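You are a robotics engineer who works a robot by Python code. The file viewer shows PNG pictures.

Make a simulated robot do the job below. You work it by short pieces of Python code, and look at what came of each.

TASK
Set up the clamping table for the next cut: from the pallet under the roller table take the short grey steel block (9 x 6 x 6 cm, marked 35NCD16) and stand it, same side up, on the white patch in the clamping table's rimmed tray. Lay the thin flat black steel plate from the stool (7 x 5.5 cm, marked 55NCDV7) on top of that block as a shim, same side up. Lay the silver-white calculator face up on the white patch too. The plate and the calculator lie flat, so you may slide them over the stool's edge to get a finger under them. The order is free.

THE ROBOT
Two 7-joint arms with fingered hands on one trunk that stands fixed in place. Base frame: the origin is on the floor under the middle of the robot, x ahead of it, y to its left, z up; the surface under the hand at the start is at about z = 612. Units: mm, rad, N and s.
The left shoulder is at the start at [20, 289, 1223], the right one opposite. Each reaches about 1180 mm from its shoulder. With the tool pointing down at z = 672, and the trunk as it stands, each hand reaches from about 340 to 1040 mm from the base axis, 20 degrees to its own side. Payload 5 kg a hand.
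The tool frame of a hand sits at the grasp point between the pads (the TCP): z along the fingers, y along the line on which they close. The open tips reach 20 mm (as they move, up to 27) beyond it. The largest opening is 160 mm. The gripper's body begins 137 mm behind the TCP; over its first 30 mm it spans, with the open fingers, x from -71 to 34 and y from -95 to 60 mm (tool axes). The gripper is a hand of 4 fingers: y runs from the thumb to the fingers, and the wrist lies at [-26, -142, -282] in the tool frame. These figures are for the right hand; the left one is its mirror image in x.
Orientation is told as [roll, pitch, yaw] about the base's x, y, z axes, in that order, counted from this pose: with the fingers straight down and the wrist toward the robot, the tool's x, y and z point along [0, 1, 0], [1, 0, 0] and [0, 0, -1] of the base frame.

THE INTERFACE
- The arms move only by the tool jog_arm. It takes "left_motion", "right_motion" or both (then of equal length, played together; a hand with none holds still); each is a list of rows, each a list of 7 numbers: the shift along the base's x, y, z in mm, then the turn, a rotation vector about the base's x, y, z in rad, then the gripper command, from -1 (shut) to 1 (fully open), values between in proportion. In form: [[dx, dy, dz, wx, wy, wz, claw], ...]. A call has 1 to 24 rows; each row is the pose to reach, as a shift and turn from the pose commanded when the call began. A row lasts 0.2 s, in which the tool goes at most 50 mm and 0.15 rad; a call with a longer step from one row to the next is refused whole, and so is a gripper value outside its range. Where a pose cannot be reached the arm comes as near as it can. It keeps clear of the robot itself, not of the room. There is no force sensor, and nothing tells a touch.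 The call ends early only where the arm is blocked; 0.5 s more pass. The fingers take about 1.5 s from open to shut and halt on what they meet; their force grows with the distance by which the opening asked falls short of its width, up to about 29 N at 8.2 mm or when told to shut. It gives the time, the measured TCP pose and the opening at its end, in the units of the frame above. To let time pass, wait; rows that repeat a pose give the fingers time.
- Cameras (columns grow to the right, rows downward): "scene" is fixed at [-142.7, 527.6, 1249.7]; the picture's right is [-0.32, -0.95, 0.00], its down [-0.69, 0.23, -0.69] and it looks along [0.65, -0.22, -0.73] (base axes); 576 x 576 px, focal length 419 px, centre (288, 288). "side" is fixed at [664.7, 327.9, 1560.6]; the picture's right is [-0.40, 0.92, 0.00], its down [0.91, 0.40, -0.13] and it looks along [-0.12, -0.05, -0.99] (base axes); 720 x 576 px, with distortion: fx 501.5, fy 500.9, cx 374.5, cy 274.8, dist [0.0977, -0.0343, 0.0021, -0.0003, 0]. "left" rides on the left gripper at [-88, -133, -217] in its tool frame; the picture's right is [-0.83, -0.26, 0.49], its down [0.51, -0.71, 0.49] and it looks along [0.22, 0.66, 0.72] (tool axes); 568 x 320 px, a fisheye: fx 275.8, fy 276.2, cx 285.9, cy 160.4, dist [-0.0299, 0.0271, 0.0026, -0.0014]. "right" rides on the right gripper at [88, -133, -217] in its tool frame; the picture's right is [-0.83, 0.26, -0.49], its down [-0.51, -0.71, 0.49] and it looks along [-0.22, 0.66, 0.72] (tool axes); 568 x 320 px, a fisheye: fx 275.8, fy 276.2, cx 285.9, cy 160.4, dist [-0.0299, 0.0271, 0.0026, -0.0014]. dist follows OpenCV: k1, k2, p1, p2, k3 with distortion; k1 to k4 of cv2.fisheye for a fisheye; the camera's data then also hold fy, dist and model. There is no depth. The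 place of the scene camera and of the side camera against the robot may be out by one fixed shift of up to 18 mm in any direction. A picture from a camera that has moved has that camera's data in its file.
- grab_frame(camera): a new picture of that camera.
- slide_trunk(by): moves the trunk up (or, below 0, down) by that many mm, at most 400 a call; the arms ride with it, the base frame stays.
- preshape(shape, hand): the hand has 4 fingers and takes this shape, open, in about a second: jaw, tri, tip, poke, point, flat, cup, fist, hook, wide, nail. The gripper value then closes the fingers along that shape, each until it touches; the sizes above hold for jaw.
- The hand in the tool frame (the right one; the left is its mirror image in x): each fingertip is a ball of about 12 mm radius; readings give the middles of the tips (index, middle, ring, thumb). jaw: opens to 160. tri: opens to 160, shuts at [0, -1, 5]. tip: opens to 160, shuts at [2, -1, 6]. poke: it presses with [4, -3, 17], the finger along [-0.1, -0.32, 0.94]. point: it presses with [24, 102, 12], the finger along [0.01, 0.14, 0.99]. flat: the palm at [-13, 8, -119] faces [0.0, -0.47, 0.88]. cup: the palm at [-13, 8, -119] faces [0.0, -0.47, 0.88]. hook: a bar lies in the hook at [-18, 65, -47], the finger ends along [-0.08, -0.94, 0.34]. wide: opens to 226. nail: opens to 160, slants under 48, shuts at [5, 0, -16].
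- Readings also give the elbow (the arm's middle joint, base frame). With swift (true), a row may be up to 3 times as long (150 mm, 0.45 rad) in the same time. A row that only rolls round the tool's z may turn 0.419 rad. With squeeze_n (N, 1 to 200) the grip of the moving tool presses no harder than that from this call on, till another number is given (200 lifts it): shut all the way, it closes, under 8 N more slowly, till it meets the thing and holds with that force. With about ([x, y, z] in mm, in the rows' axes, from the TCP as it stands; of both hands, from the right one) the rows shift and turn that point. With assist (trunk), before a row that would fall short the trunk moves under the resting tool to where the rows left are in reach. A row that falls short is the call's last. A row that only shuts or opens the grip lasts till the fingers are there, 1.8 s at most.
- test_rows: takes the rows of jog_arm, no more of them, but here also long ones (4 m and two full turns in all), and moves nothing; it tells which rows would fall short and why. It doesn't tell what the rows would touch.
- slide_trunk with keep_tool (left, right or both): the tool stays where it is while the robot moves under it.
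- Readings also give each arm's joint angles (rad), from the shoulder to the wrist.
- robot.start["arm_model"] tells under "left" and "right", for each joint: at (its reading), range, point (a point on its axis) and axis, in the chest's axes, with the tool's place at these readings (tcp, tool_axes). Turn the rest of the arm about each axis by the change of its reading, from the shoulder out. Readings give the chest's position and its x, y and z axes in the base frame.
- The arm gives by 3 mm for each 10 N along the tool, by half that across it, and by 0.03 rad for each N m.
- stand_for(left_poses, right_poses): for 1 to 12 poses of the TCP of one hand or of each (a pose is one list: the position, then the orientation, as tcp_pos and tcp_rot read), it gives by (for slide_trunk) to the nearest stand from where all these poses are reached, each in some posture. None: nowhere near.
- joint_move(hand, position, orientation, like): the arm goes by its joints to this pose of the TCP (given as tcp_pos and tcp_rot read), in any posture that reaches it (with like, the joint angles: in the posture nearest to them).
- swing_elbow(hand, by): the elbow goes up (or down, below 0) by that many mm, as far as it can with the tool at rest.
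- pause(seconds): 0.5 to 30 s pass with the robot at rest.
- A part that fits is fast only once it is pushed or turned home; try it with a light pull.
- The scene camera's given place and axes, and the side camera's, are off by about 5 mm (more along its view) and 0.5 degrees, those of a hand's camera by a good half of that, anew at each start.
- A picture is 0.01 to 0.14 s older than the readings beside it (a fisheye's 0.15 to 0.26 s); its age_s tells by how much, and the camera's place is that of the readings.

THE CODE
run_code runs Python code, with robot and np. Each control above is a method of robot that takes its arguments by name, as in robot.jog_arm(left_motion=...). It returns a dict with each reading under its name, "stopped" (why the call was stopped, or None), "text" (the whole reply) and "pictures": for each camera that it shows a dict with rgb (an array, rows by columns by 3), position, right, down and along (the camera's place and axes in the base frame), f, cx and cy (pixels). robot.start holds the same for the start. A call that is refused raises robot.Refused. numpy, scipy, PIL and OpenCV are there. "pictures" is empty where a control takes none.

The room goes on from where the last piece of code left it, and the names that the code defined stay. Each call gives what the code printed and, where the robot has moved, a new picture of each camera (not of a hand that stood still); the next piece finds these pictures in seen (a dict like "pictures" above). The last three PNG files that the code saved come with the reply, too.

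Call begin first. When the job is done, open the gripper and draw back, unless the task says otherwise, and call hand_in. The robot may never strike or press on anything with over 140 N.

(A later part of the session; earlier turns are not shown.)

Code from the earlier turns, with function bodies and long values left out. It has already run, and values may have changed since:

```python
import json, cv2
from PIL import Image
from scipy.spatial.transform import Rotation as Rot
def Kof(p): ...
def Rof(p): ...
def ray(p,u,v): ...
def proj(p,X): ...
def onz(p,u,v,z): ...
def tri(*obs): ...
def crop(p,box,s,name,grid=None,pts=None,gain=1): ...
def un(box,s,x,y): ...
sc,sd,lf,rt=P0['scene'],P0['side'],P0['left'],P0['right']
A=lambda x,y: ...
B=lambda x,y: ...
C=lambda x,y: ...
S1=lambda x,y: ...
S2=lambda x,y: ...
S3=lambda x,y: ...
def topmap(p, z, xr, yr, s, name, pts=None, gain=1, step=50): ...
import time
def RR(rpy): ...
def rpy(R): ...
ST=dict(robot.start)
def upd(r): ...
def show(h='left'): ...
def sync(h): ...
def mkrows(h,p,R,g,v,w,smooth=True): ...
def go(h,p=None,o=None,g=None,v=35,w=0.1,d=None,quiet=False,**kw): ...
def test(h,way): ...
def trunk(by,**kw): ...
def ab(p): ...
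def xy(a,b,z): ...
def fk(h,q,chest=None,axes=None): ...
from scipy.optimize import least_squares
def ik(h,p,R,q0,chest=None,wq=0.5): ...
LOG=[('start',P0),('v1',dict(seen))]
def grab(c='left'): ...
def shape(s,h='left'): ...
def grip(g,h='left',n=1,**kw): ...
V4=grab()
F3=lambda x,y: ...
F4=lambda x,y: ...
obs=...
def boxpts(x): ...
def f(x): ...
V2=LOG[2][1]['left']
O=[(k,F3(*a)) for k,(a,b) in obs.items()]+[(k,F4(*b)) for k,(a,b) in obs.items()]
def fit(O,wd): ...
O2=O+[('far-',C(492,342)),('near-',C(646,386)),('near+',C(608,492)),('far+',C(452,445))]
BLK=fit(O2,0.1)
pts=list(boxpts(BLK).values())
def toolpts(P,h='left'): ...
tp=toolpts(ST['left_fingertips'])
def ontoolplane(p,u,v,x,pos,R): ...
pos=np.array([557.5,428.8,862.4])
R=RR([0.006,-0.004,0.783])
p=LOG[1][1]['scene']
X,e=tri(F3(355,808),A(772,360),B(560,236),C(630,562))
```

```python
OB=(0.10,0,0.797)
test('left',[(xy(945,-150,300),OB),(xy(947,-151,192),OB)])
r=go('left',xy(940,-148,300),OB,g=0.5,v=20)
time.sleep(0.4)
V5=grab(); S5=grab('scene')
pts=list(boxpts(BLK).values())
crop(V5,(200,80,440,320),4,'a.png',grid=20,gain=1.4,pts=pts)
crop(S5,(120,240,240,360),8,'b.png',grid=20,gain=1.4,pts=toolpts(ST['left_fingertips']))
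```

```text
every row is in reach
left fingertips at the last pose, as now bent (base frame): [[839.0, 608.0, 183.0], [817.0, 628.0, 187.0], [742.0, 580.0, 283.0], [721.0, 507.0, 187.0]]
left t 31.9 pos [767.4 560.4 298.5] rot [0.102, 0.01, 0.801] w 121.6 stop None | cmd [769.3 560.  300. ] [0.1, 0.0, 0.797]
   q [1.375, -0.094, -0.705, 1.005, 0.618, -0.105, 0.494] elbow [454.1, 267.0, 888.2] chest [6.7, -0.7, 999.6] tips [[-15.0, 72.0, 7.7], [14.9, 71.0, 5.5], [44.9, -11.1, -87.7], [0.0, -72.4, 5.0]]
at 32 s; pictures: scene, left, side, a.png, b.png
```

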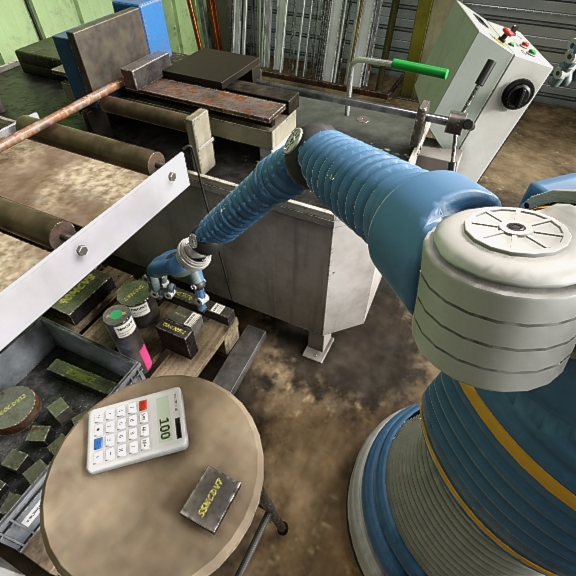

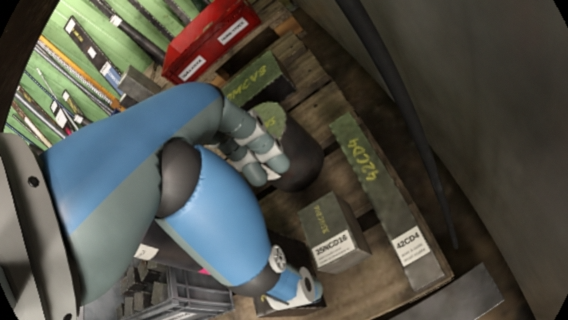

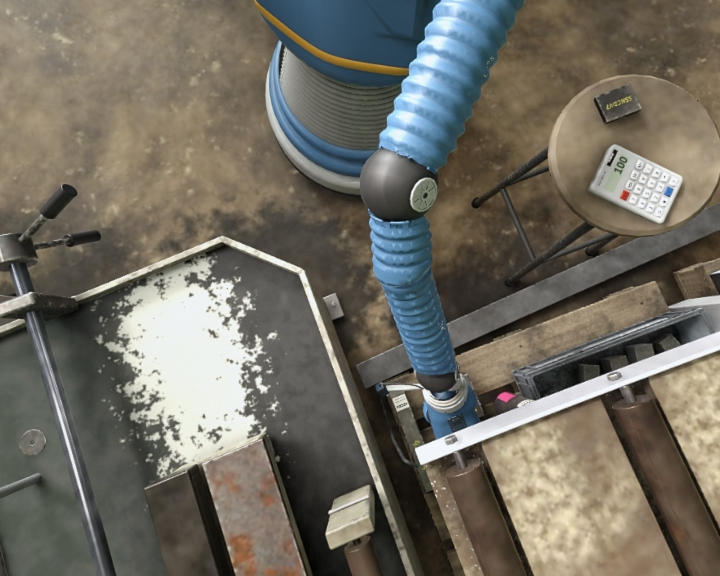

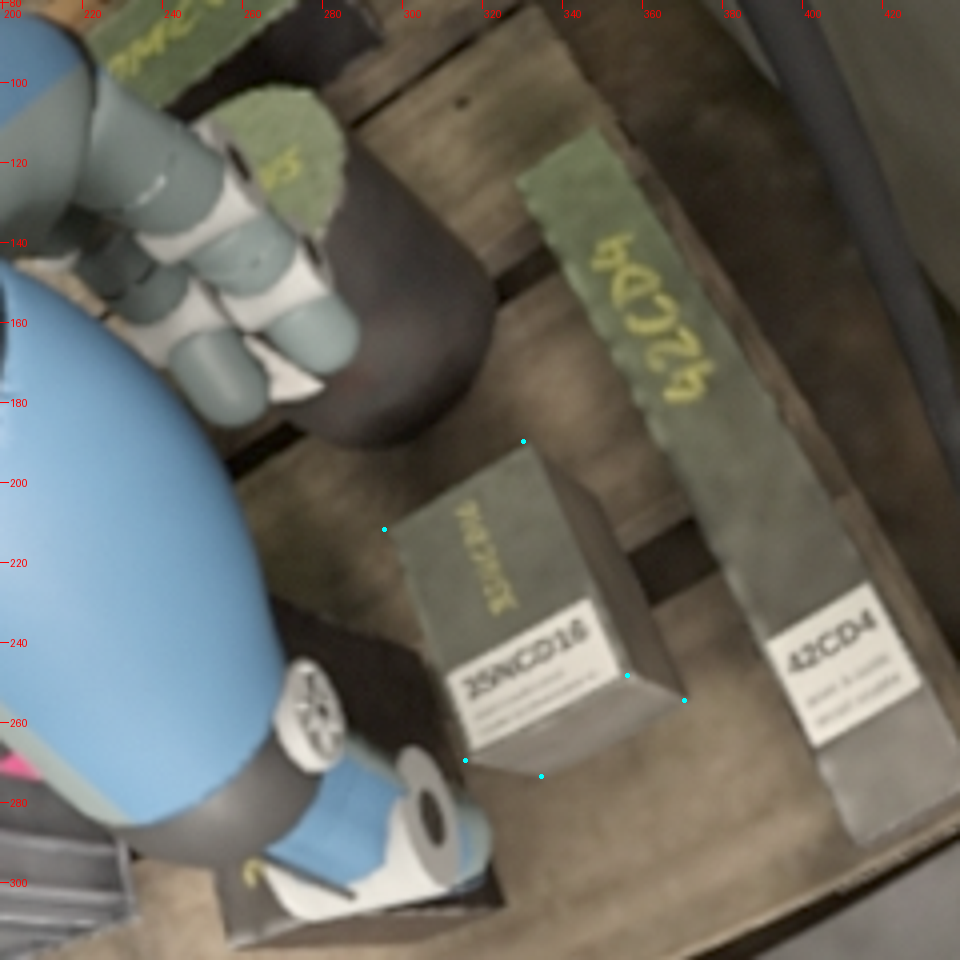

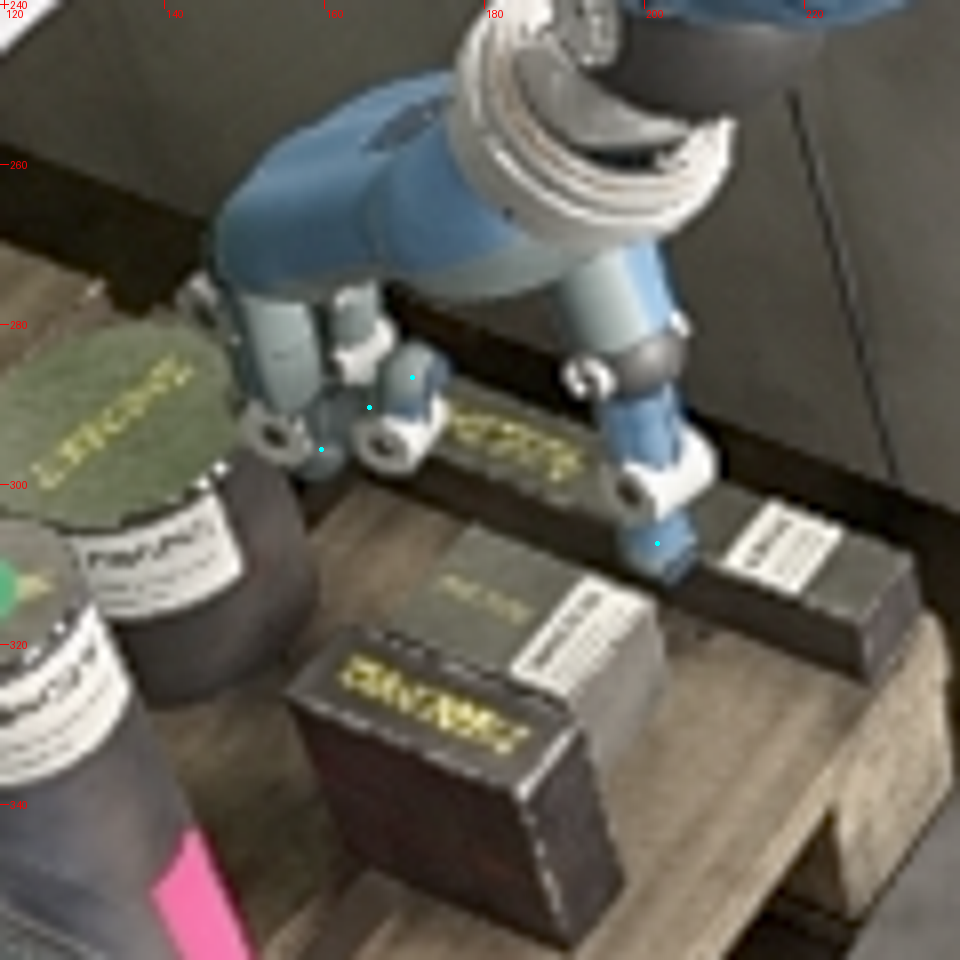

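```python
r=go('left',xy(948,-153,240),OB,g=0.45,v=12)
time.sleep(0.4)
V6=grab(); S6=grab('scene')
print(ab(ST['left_tcp_pos']))
crop(V6,(200,80,440,320),4,'a.png',grid=20,gain=1.4,pts=pts)
crop(S6,(120,250,240,370),8,'b.png',grid=20,gain=1.4,pts=toolpts(ST['left_fingertips']))
```

```text
left t 34.0 pos [777.7 563.  239.7] rot [0.103, 0.006, 0.802] w 117.2 stop None | cmd [778.5 562.1 240. ] [0.1, 0.0, 0.797]
   q [1.171, -0.063, -0.892, 0.731, 0.649, -0.22, 0.668] elbow [423.2, 287.1, 807.2] chest [6.7, -0.6, 999.6] tips [[-14.8, 69.5, 5.7], [14.5, 70.0, 6.7], [44.9, -11.1, -87.7], [-0.4, -70.7, 5.2]]
[ 948.  -151.8  239.7]
at 34 s; pictures: scene, left, side, a.png, b.png
```

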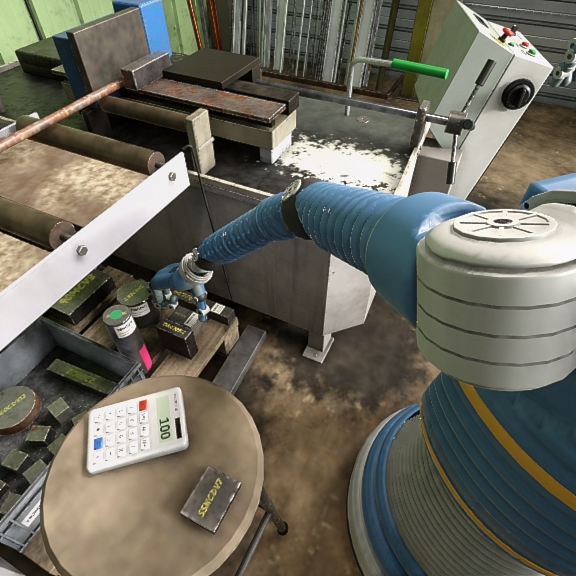

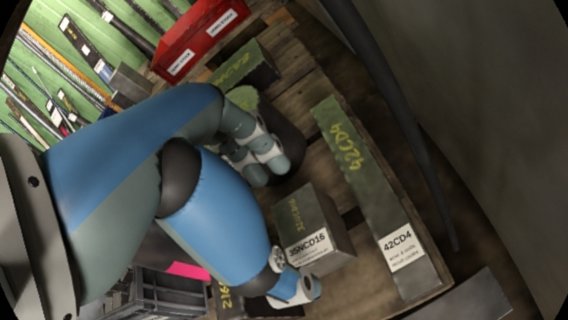

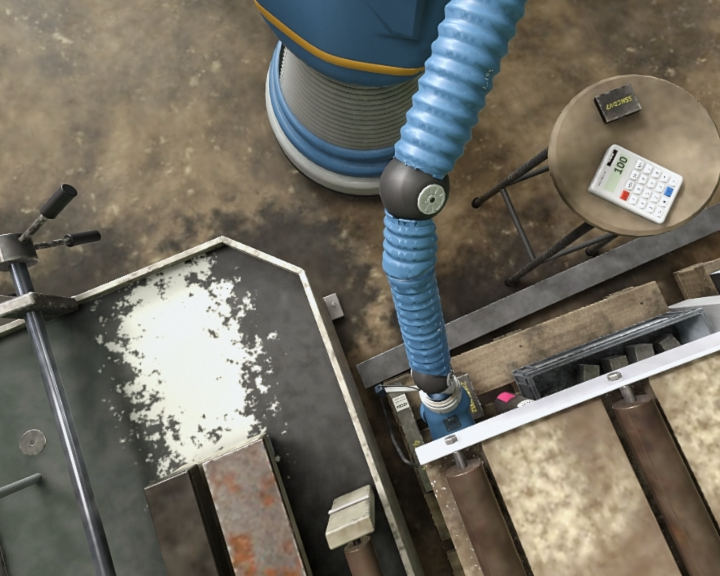

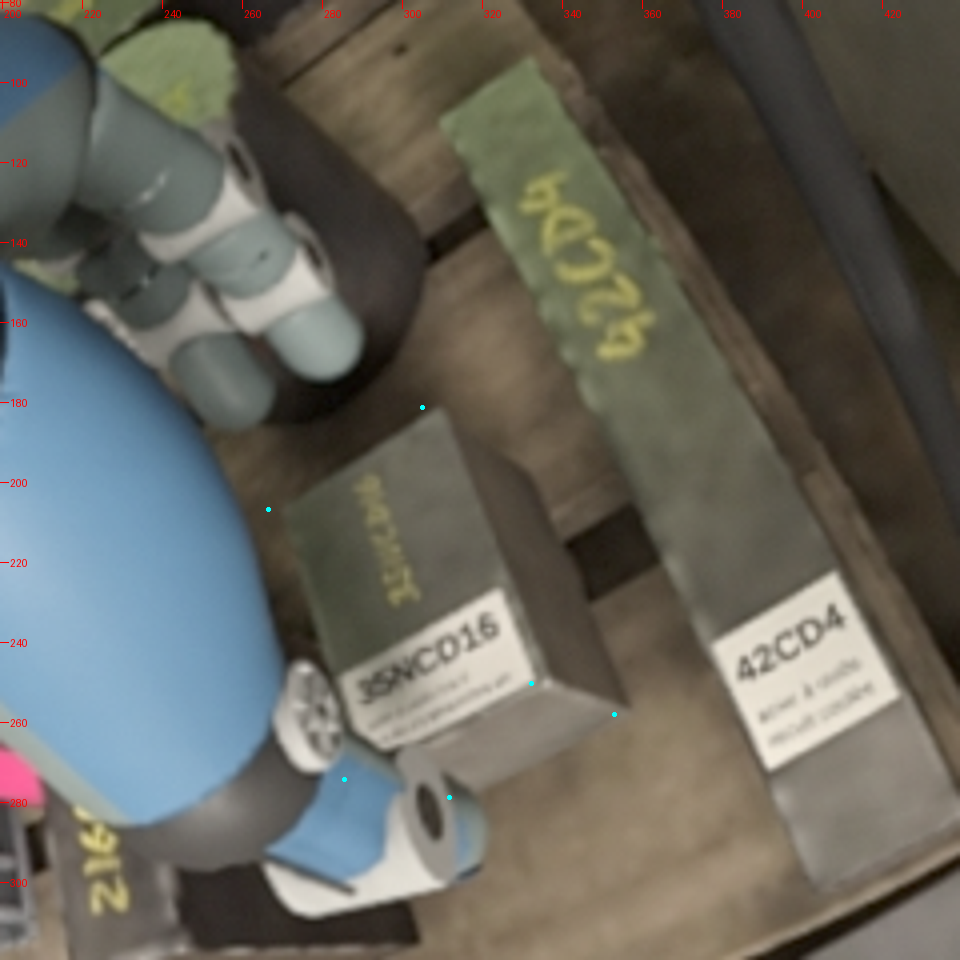

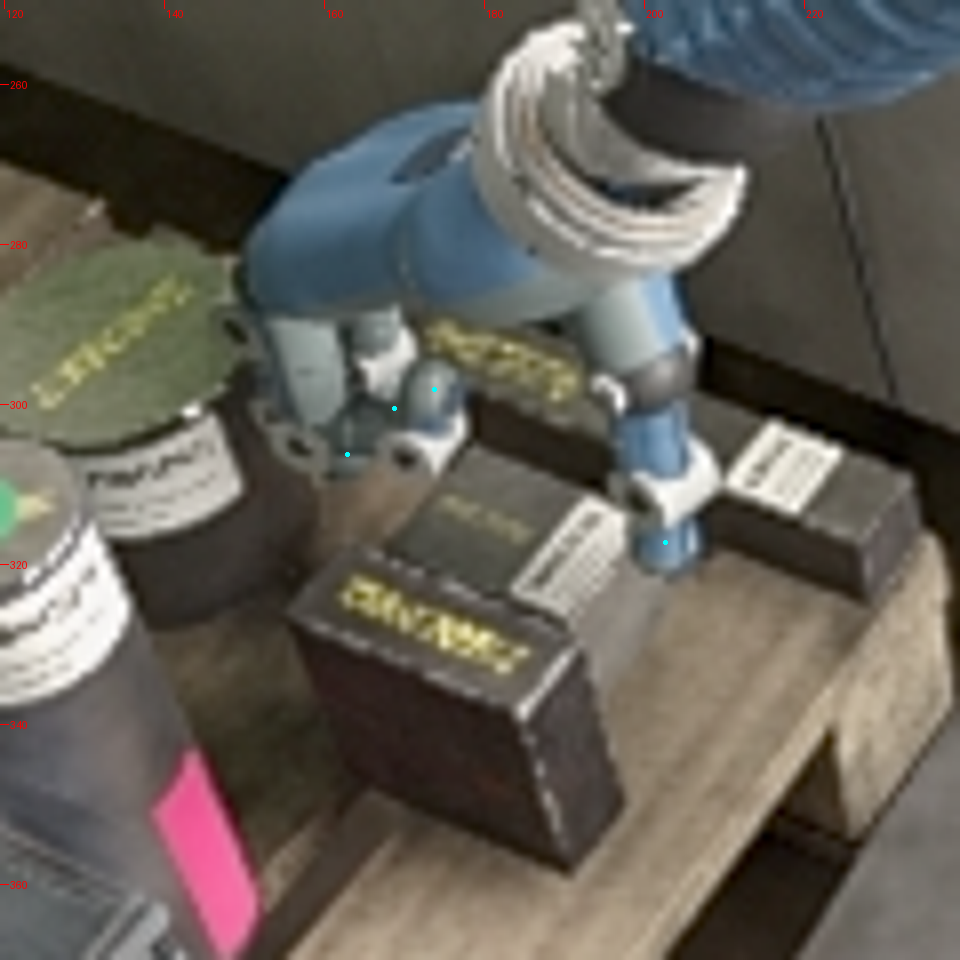

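```python
F5=lambda x,y:(V5,*un((200,80),4,x,y)); F6=lambda x,y:(V6,*un((200,80),4,x,y))
O5=[('far+',F5(388,532)),('far-',F5(531,443)),('near-',F5(626,677)),('bot-',F5(682,700)),('bot+',F5(544,776)),('near+',F5(470,758))]
O6=[('far+',F6(284,511)),('far-',F6(441,407)),('near-',F6(543,682)),('bot-',F6(630,708))]
def corr(p,c):
    q=dict(p); R=Rof(p); R2=R@Rot.from_rotvec(c[:3]).as_matrix()
    q['position']=np.array(p['position'])+R@c[3:6]; q['right'],q['down'],q['along']=R2.T; return q
Ofix=[('near-',B(393,388)),('near+',B(510,338)),('near-',A(806,300)),('far-',A(716,262))]
def f(x):
    P=boxpts(x[:7]); r=[]
    for k,(p,u,v) in O2+O5+O6: r+=list(proj(corr(p,x[7:]),P[k])[0]-[u,v])
    for k,(p,u,v) in Ofix: r+=list(0.3*(proj(p,P[k])[0]-[u,v]))
    return np.r_[r,0.1*(x[4:7]-[90,60,60]),x[7:10]/0.006,x[10:]/3]
s=least_squares(f,np.r_[BLK,np.zeros(6)]); print(ab(s.x[:3]),s.x[3]*57.3,s.x[4:7],s.x[7:10]*1000,s.x[10:],np.abs(s.fun).max())
J=s.jac; print(np.sqrt(np.diag(np.linalg.inv(J.T@J)))[:7])
CL=s.x[7:]; BLK=s.x[:7]
crop(corr(V6,CL),(200,80,440,320),4,'a.png',grid=20,gain=1.4,pts=np.r_[list(boxpts(BLK).values()),toolpts(ST['left_fingertips'])])
```

```text
[ 950.2 -145.8  203.7] 45.392272745147444 [87.1 58.  55.7] [-5.4  3.8 -0.3] [-2.4  0.9  1.1] 1.910866945894611
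[2.  2.5 3.6 0.  1.2 0.8 1.9]
at 34 s; pictures: a.png
```

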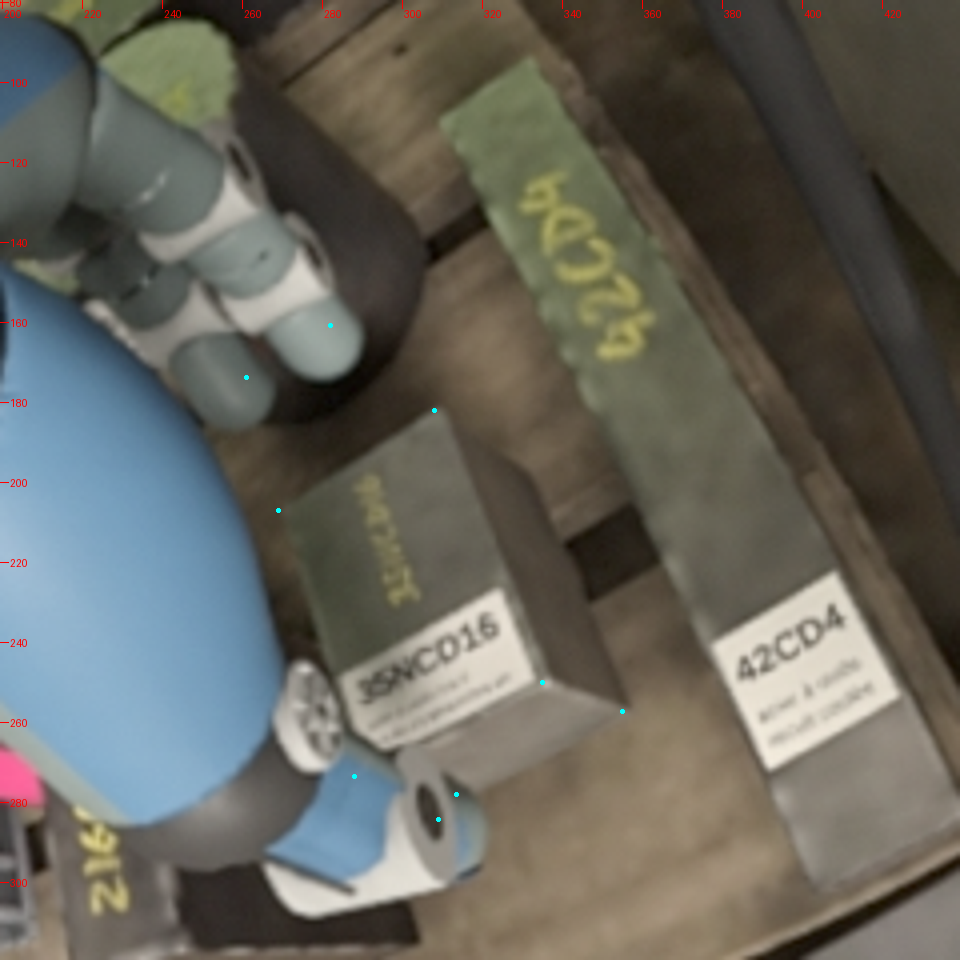

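```python
r=go('left',xy(950,-151,189),OB,v=9)
time.sleep(0.4)
V7=grab(); S7=grab('scene')
print(ab(ST['left_tcp_pos']))
crop(corr(V7,CL),(180,80,420,320),4,'a.png',grid=20,gain=1.4,pts=np.r_[list(boxpts(BLK).values()),toolpts(ST['left_fingertips'])])
crop(S7,(120,250,240,370),8,'b.png',grid=20,gain=1.4,pts=toolpts(ST['left_fingertips']))
```

```text
left t 37.0 pos [777.5 565.3 188.8] rot [0.097, 0.003, 0.802] w 117.2 stop None | cmd [778.5 565.  189. ] [0.1, 0.0, 0.797]
   q [0.993, 0.031, -1.091, 0.41, 0.637, -0.342, 0.909] elbow [385.5, 332.1, 740.1] chest [7.1, -0.5, 997.9] tips [[-14.8, 69.5, 5.7], [14.5, 70.0, 6.7], [44.9, -11.1, -87.7], [-0.4, -70.7, 5.2]]
[ 949.5 -150.   188.8]
at 37 s; pictures: scene, left, side, a.png, b.png
```

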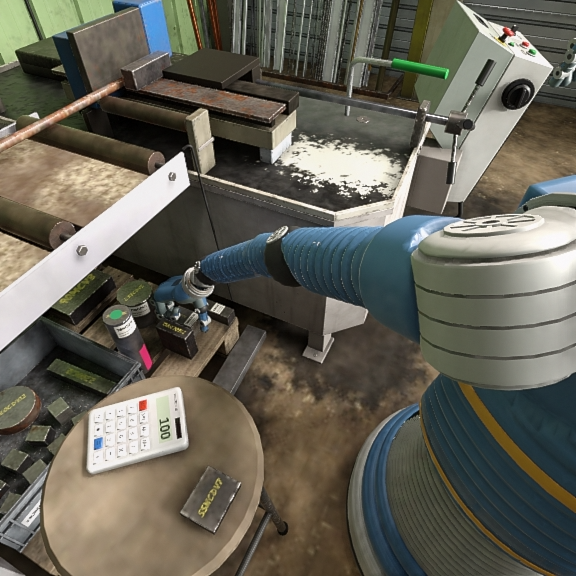

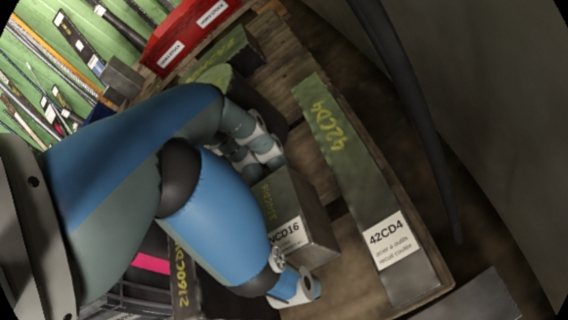

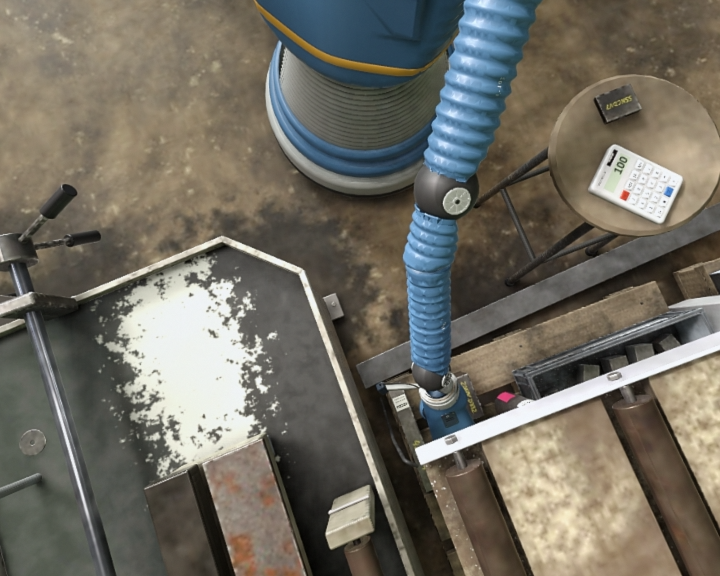

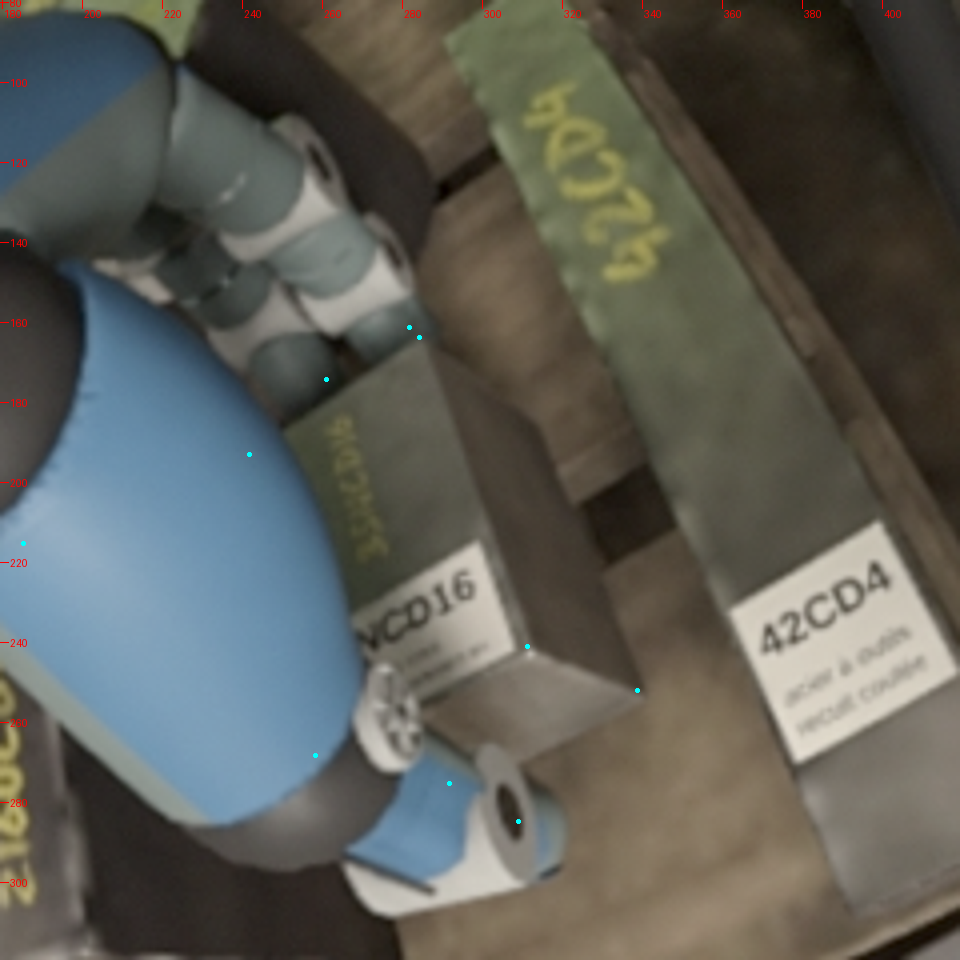

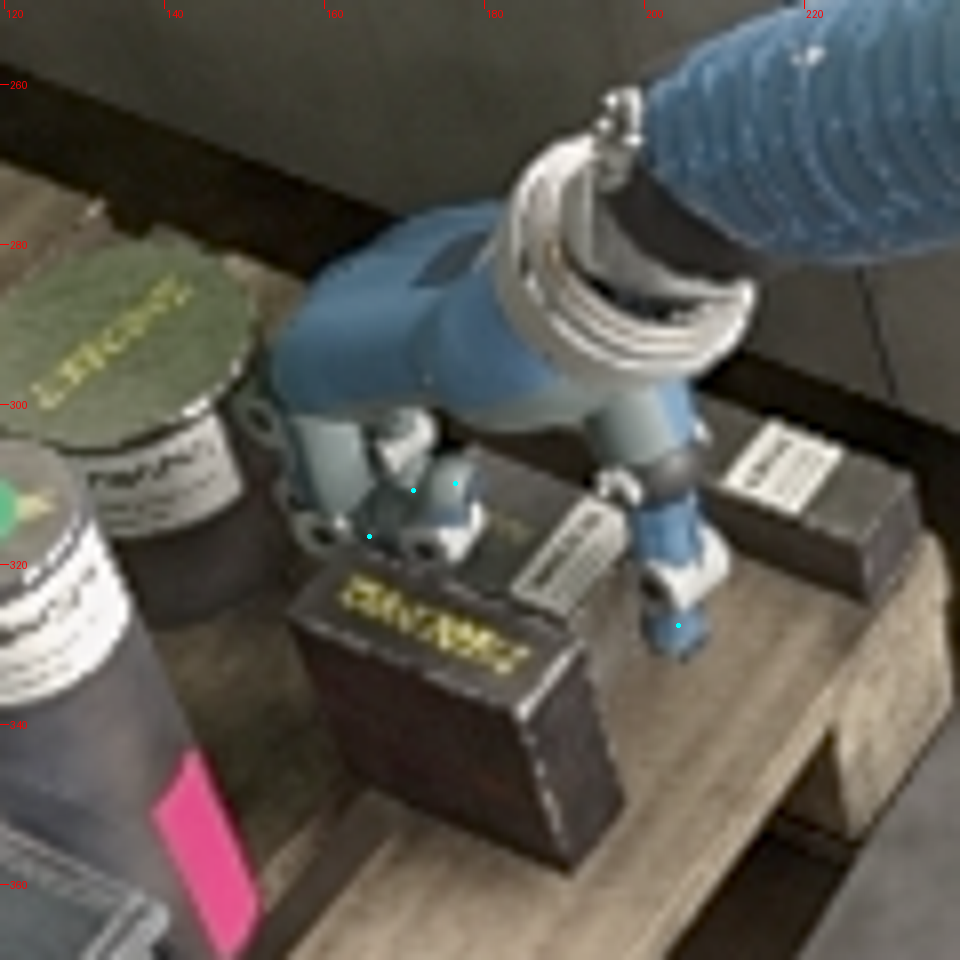

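```python
grip(0.2); grip(-1,n=3); show()
V8=grab()
r=go('left',d=(0,0,25),v=5)
time.sleep(0.5)
V9=grab(); S9=grab('scene')
print(ab(ST['left_tcp_pos']))
def pair(ps,box,s,name,gain=1.4):
    ims=[]
    for p in ps:
        crop(p,box,s,'/tmp/t.png',grid=20,gain=gain); ims.append(np.array(Image.open('/tmp/t.png')))
    Image.fromarray(np.hstack(ims)).save(name)
pair([V8,V9],(200,110,380,320),4,'a.png')
crop(S9,(120,250,240,370),8,'b.png',grid=20,gain=1.4,pts=toolpts(ST['left_fingertips']))
```

```text
g 0.2 w 95.4 [[-14.8, 59.4, 6.1], [16.1, 59.7, 5.8], [44.9, -11.1, -87.7], [0.4, -62.2, 4.8]] None
g -1 w 82.9 [[-16.7, 53.7, 6.1], [15.1, 54.7, 5.8], [44.9, -8.9, -101.9], [0.2, -54.9, 4.1]] None
left t 40.2 pos [777.6 565.8 188.9] rot [0.1, 0.005, 0.802] w 82.9 stop None | cmd [778.5 565.  189. ] [0.1, 0.0, 0.797]
   q [0.991, 0.033, -1.093, 0.403, 0.637, -0.349, 0.913] elbow [384.6, 336.1, 737.8] chest [7.3, -0.3, 997.9] tips [[-16.7, 53.7, 6.1], [15.1, 54.7, 5.8], [44.9, -8.9, -101.9], [0.2, -54.9, 4.1]]
left t 42.4 pos [774.3 565.5 214.4] rot [0.098, 0.005, 0.802] w 80.9 stop None | cmd [778.5 565.  214. ] [0.1, 0.0, 0.797]
   q [1.11, -0.044, -0.944, 0.653, 0.654, -0.236, 0.728] elbow [412.4, 294.9, 781.6] chest [9.4, 1.2, 997.7] tips [[-16.7, 53.7, 6.1], [15.3, 54.2, 7.1], [44.4, -6.4, -103.5], [-1.1, -54.5, 5.8]]
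[ 947.4 -147.6  214.4]
at 42 s; pictures: scene, left, side, t.png, a.png, b.png
```

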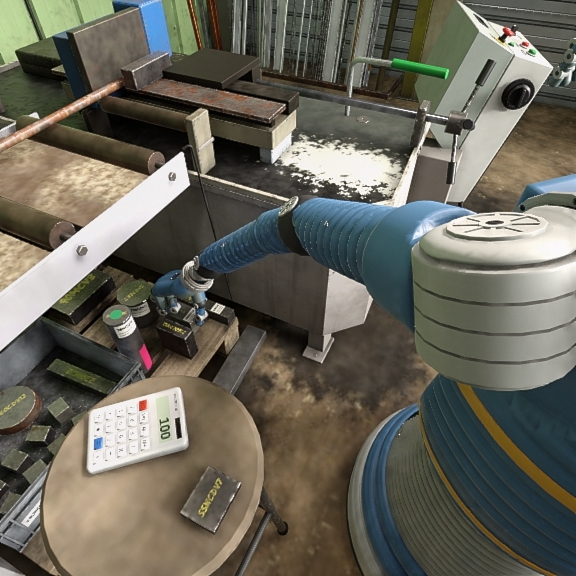

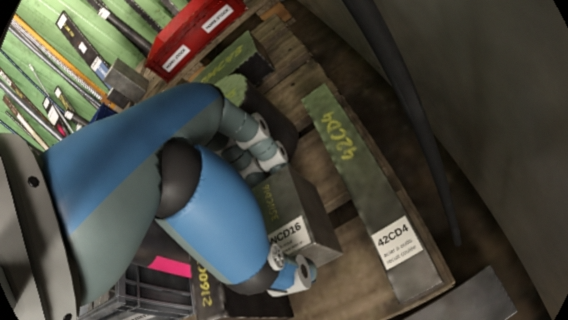

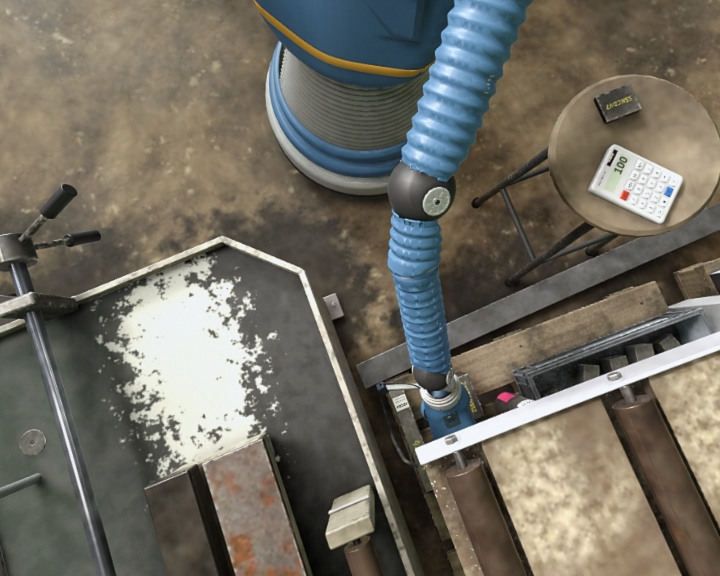

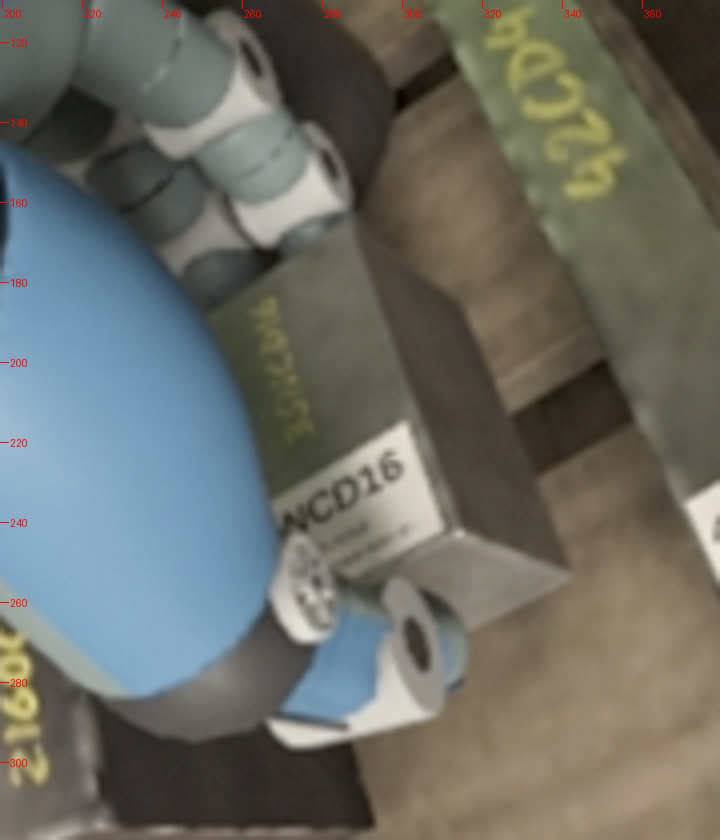

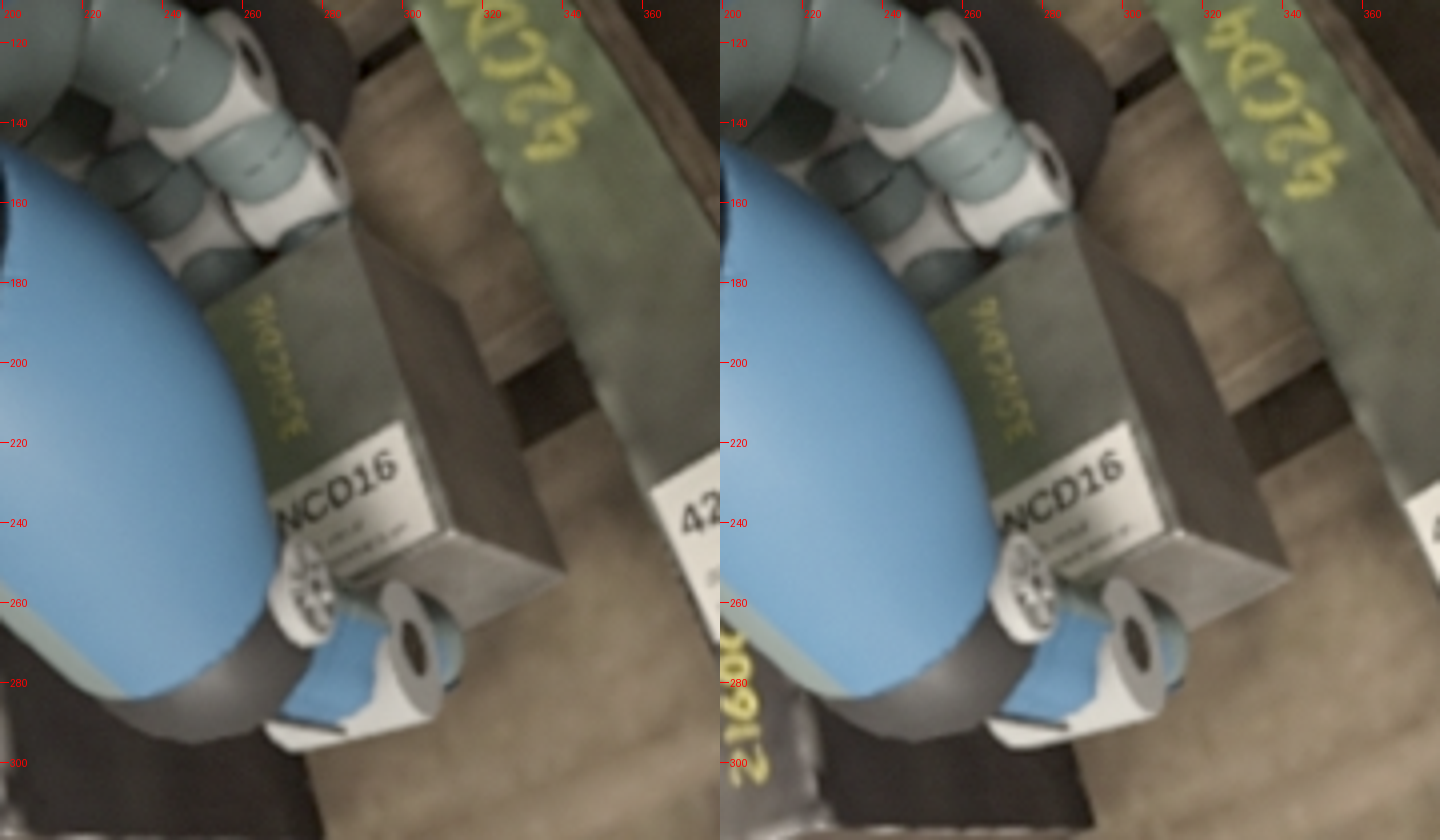

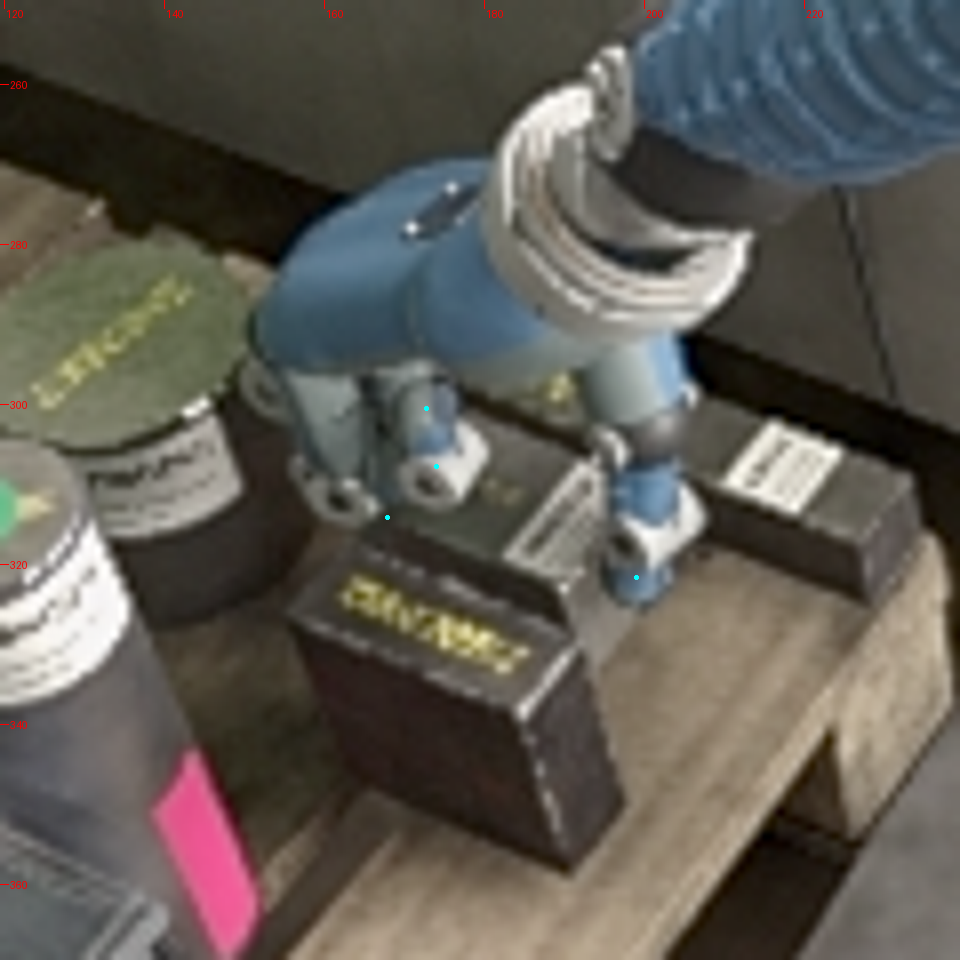

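```python
import os
def pair(ps,box,s,name,gain=1.4):
    ims=[]
    for p in ps:
        crop(p,box,s,'/tmp/t.bmp',grid=20,gain=gain); ims.append(np.array(Image.open('/tmp/t.bmp')))
    Image.fromarray(np.hstack(ims)).save(name)
go('left',xy(945,-154,320),OB,v=14)
go('left',xy(740,-115,420),OB,v=20)
time.sleep(0.5)
V10=grab()
pair([V9,V10],(200,110,380,320),4,'a.png')
def roommap(p,z,ar,br,s,name,pts=None,gain=1,step=50):
    from PIL import ImageDraw
    xs=np.arange(ar[1],ar[0],-1/s); ys=np.arange(br[1],br[0],-1/s)
    Aa,Bb=np.meshgrid(xs,ys,indexing='ij'); uv=proj(p,np.c_[(Aa-Bb).ravel()/2**.5,(Aa+Bb).ravel()/2**.5,np.full(Aa.size,z)]).reshape(*Aa.shape,2).astype(np.float32)
    a=cv2.remap(p['rgb'],uv[...,0],uv[...,1],cv2.INTER_CUBIC)
    if gain!=1: a=(255*(a/255.)**(1/gain)).astype(np.uint8)
    im=Image.fromarray(a); d=ImageDraw.Draw(im)
    for x in range(-(-ar[0]//step)*step,ar[1],step):
        for y in range(-(-br[0]//step)*step,br[1],step):
            u,v=(br[1]-y)*s,(ar[1]-x)*s; d.line([u-3,v,u+3,v],fill='red');d.line([u,v-3,u,v+3],fill='red')
        d.text((0,(ar[1]-x)*s),str(x),fill='red')
    for y in range(-(-br[0]//step)*step,br[1],step): d.text(((br[1]-y)*s,0),str(y),fill='red')
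    if pts is not None:
        for q in pts:
            q=ab(q);u,v=(br[1]-q[1])*s,(ar[1]-q[0])*s; d.ellipse([u-2,v-2,u+2,v+2],fill='cyan')
    if name: im.save(name)
    return im
i1=roommap(LOG[1][1]['side'],612,(380,880),(-800,-300),1.5,None); i2=roommap(LOG[1][1]['scene'],612,(380,880),(-800,-300),1.5,None); i3=roommap(rt,612,(380,880),(-800,-300),1.5,None)
Image.fromarray(np.hstack([np.array(i) for i in (i1,i2,i3)])).save('b.png')
```

```text
left t 45.6 pos [776.8 558.  320.2] rot [0.1, 0.005, 0.8] w 80.9 stop None | cmd [777.1 559.3 320. ] [0.1, 0.0, 0.797]
   q [1.428, -0.103, -0.688, 1.051, 0.599, -0.099, 0.485] elbow [460.5, 266.3, 906.0] chest [9.7, 1.1, 997.8] tips [[-16.7, 53.7, 6.1], [15.3, 54.2, 7.1], [44.4, -6.4, -103.5], [-1.1, -54.5, 5.8]]
left t 49.8 pos [602.8 441.6 419.1] rot [0.1, 0.003, 0.8] w 80.8 stop None | cmd [604.6 441.9 420. ] [0.1, 0.0, 0.797]
   q [1.848, -0.274, -0.354, 1.88, 0.524, 0.353, 0.473] elbow [443.1, 180.2, 1088.2] chest [7.8, -0.6, 997.5] tips [[-16.7, 53.7, 6.1], [15.3, 54.2, 7.1], [44.4, -6.4, -103.5], [-1.1, -54.5, 5.8]]
at 50 s; pictures: scene, left, side, a.png
```

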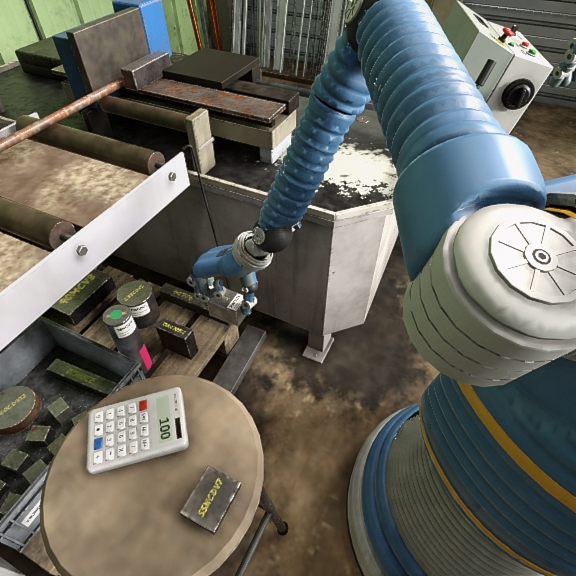

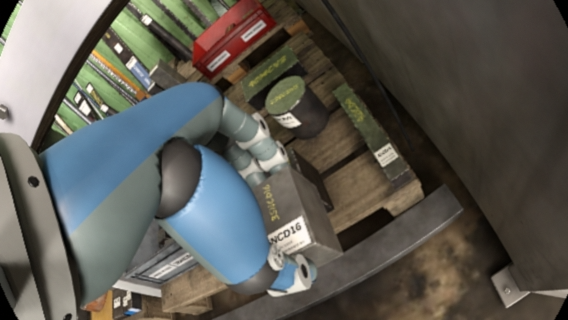

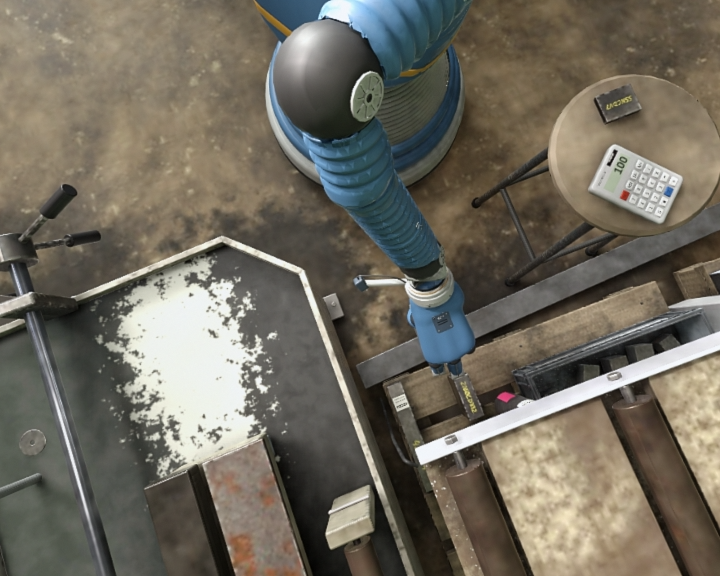

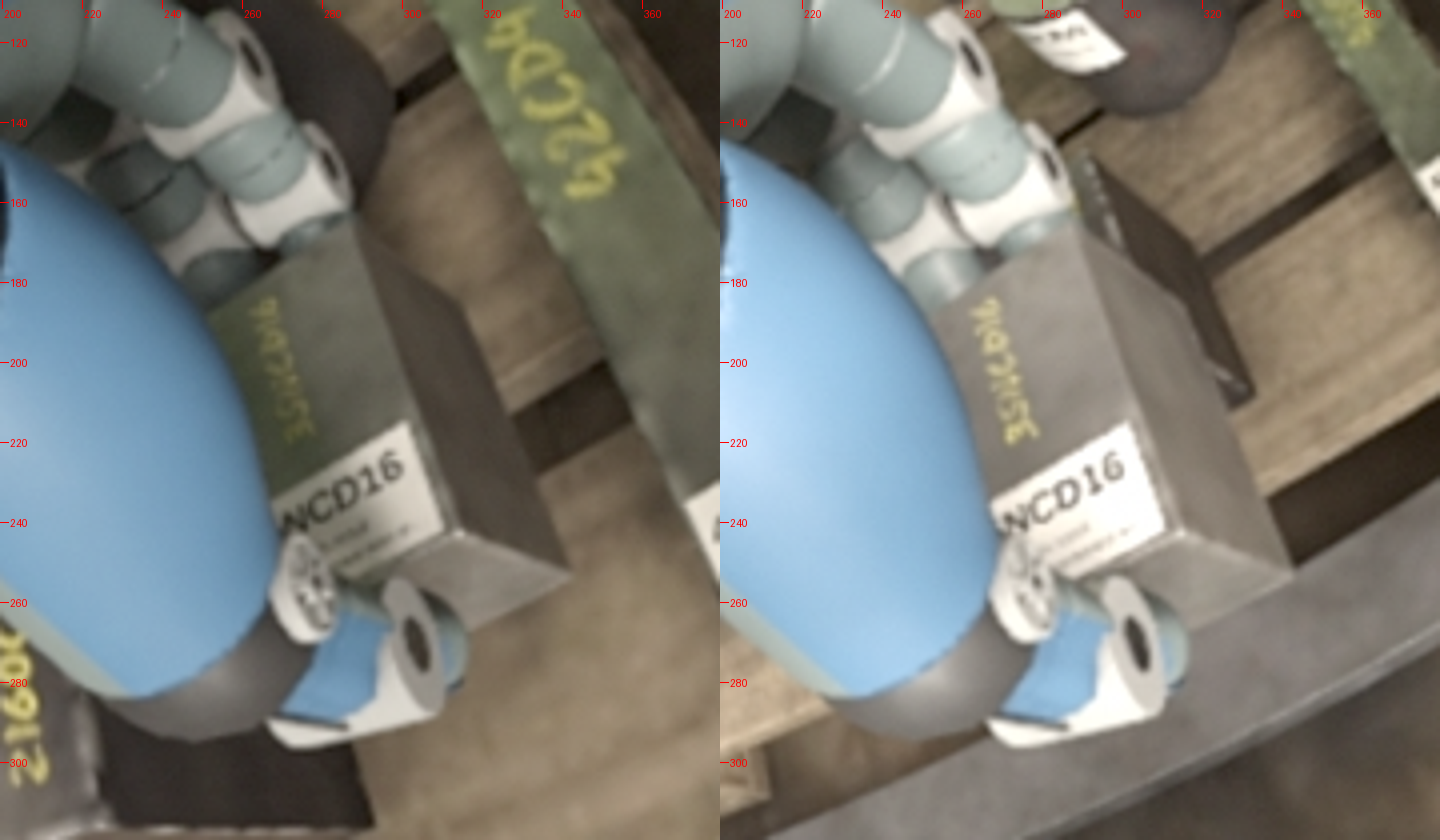

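```python
r=trunk(225); show()
go('left',xy(730,-115,760),OB,v=20)
Image.open('b.png').save('m.png')
```

```text
None [-225.0, 465.0]
left t 53.4 pos [604.2 442.6 644.3] rot [0.1, 0.003, 0.8] w 80.8 stop None | cmd [604.2 442.6 644.3] [0.1, 0.003, 0.8]
   q [1.852, -0.276, -0.354, 1.885, 0.517, 0.353, 0.482] elbow [447.2, 179.8, 1311.1] chest [9.1, -0.5, 1219.7] tips [[-16.7, 53.7, 6.1], [15.3, 54.2, 7.1], [44.4, -6.4, -103.5], [-1.1, -54.5, 5.8]]
left t 55.4 pos [597.  432.7 760.9] rot [0.1, 0.003, 0.8] w 80.8 stop None | cmd [597.5 434.9 760. ] [0.1, 0.0, 0.797]
   q [2.117, -0.312, -0.335, 2.056, 0.478, 0.265, 0.449] elbow [402.9, 164.6, 1417.0] chest [8.8, -0.7, 1219.8] tips [[-16.7, 53.7, 6.1], [15.3, 54.2, 7.1], [44.4, -6.4, -103.5], [-1.1, -54.5, 5.8]]
at 55 s; pictures: scene, right, left, side
```

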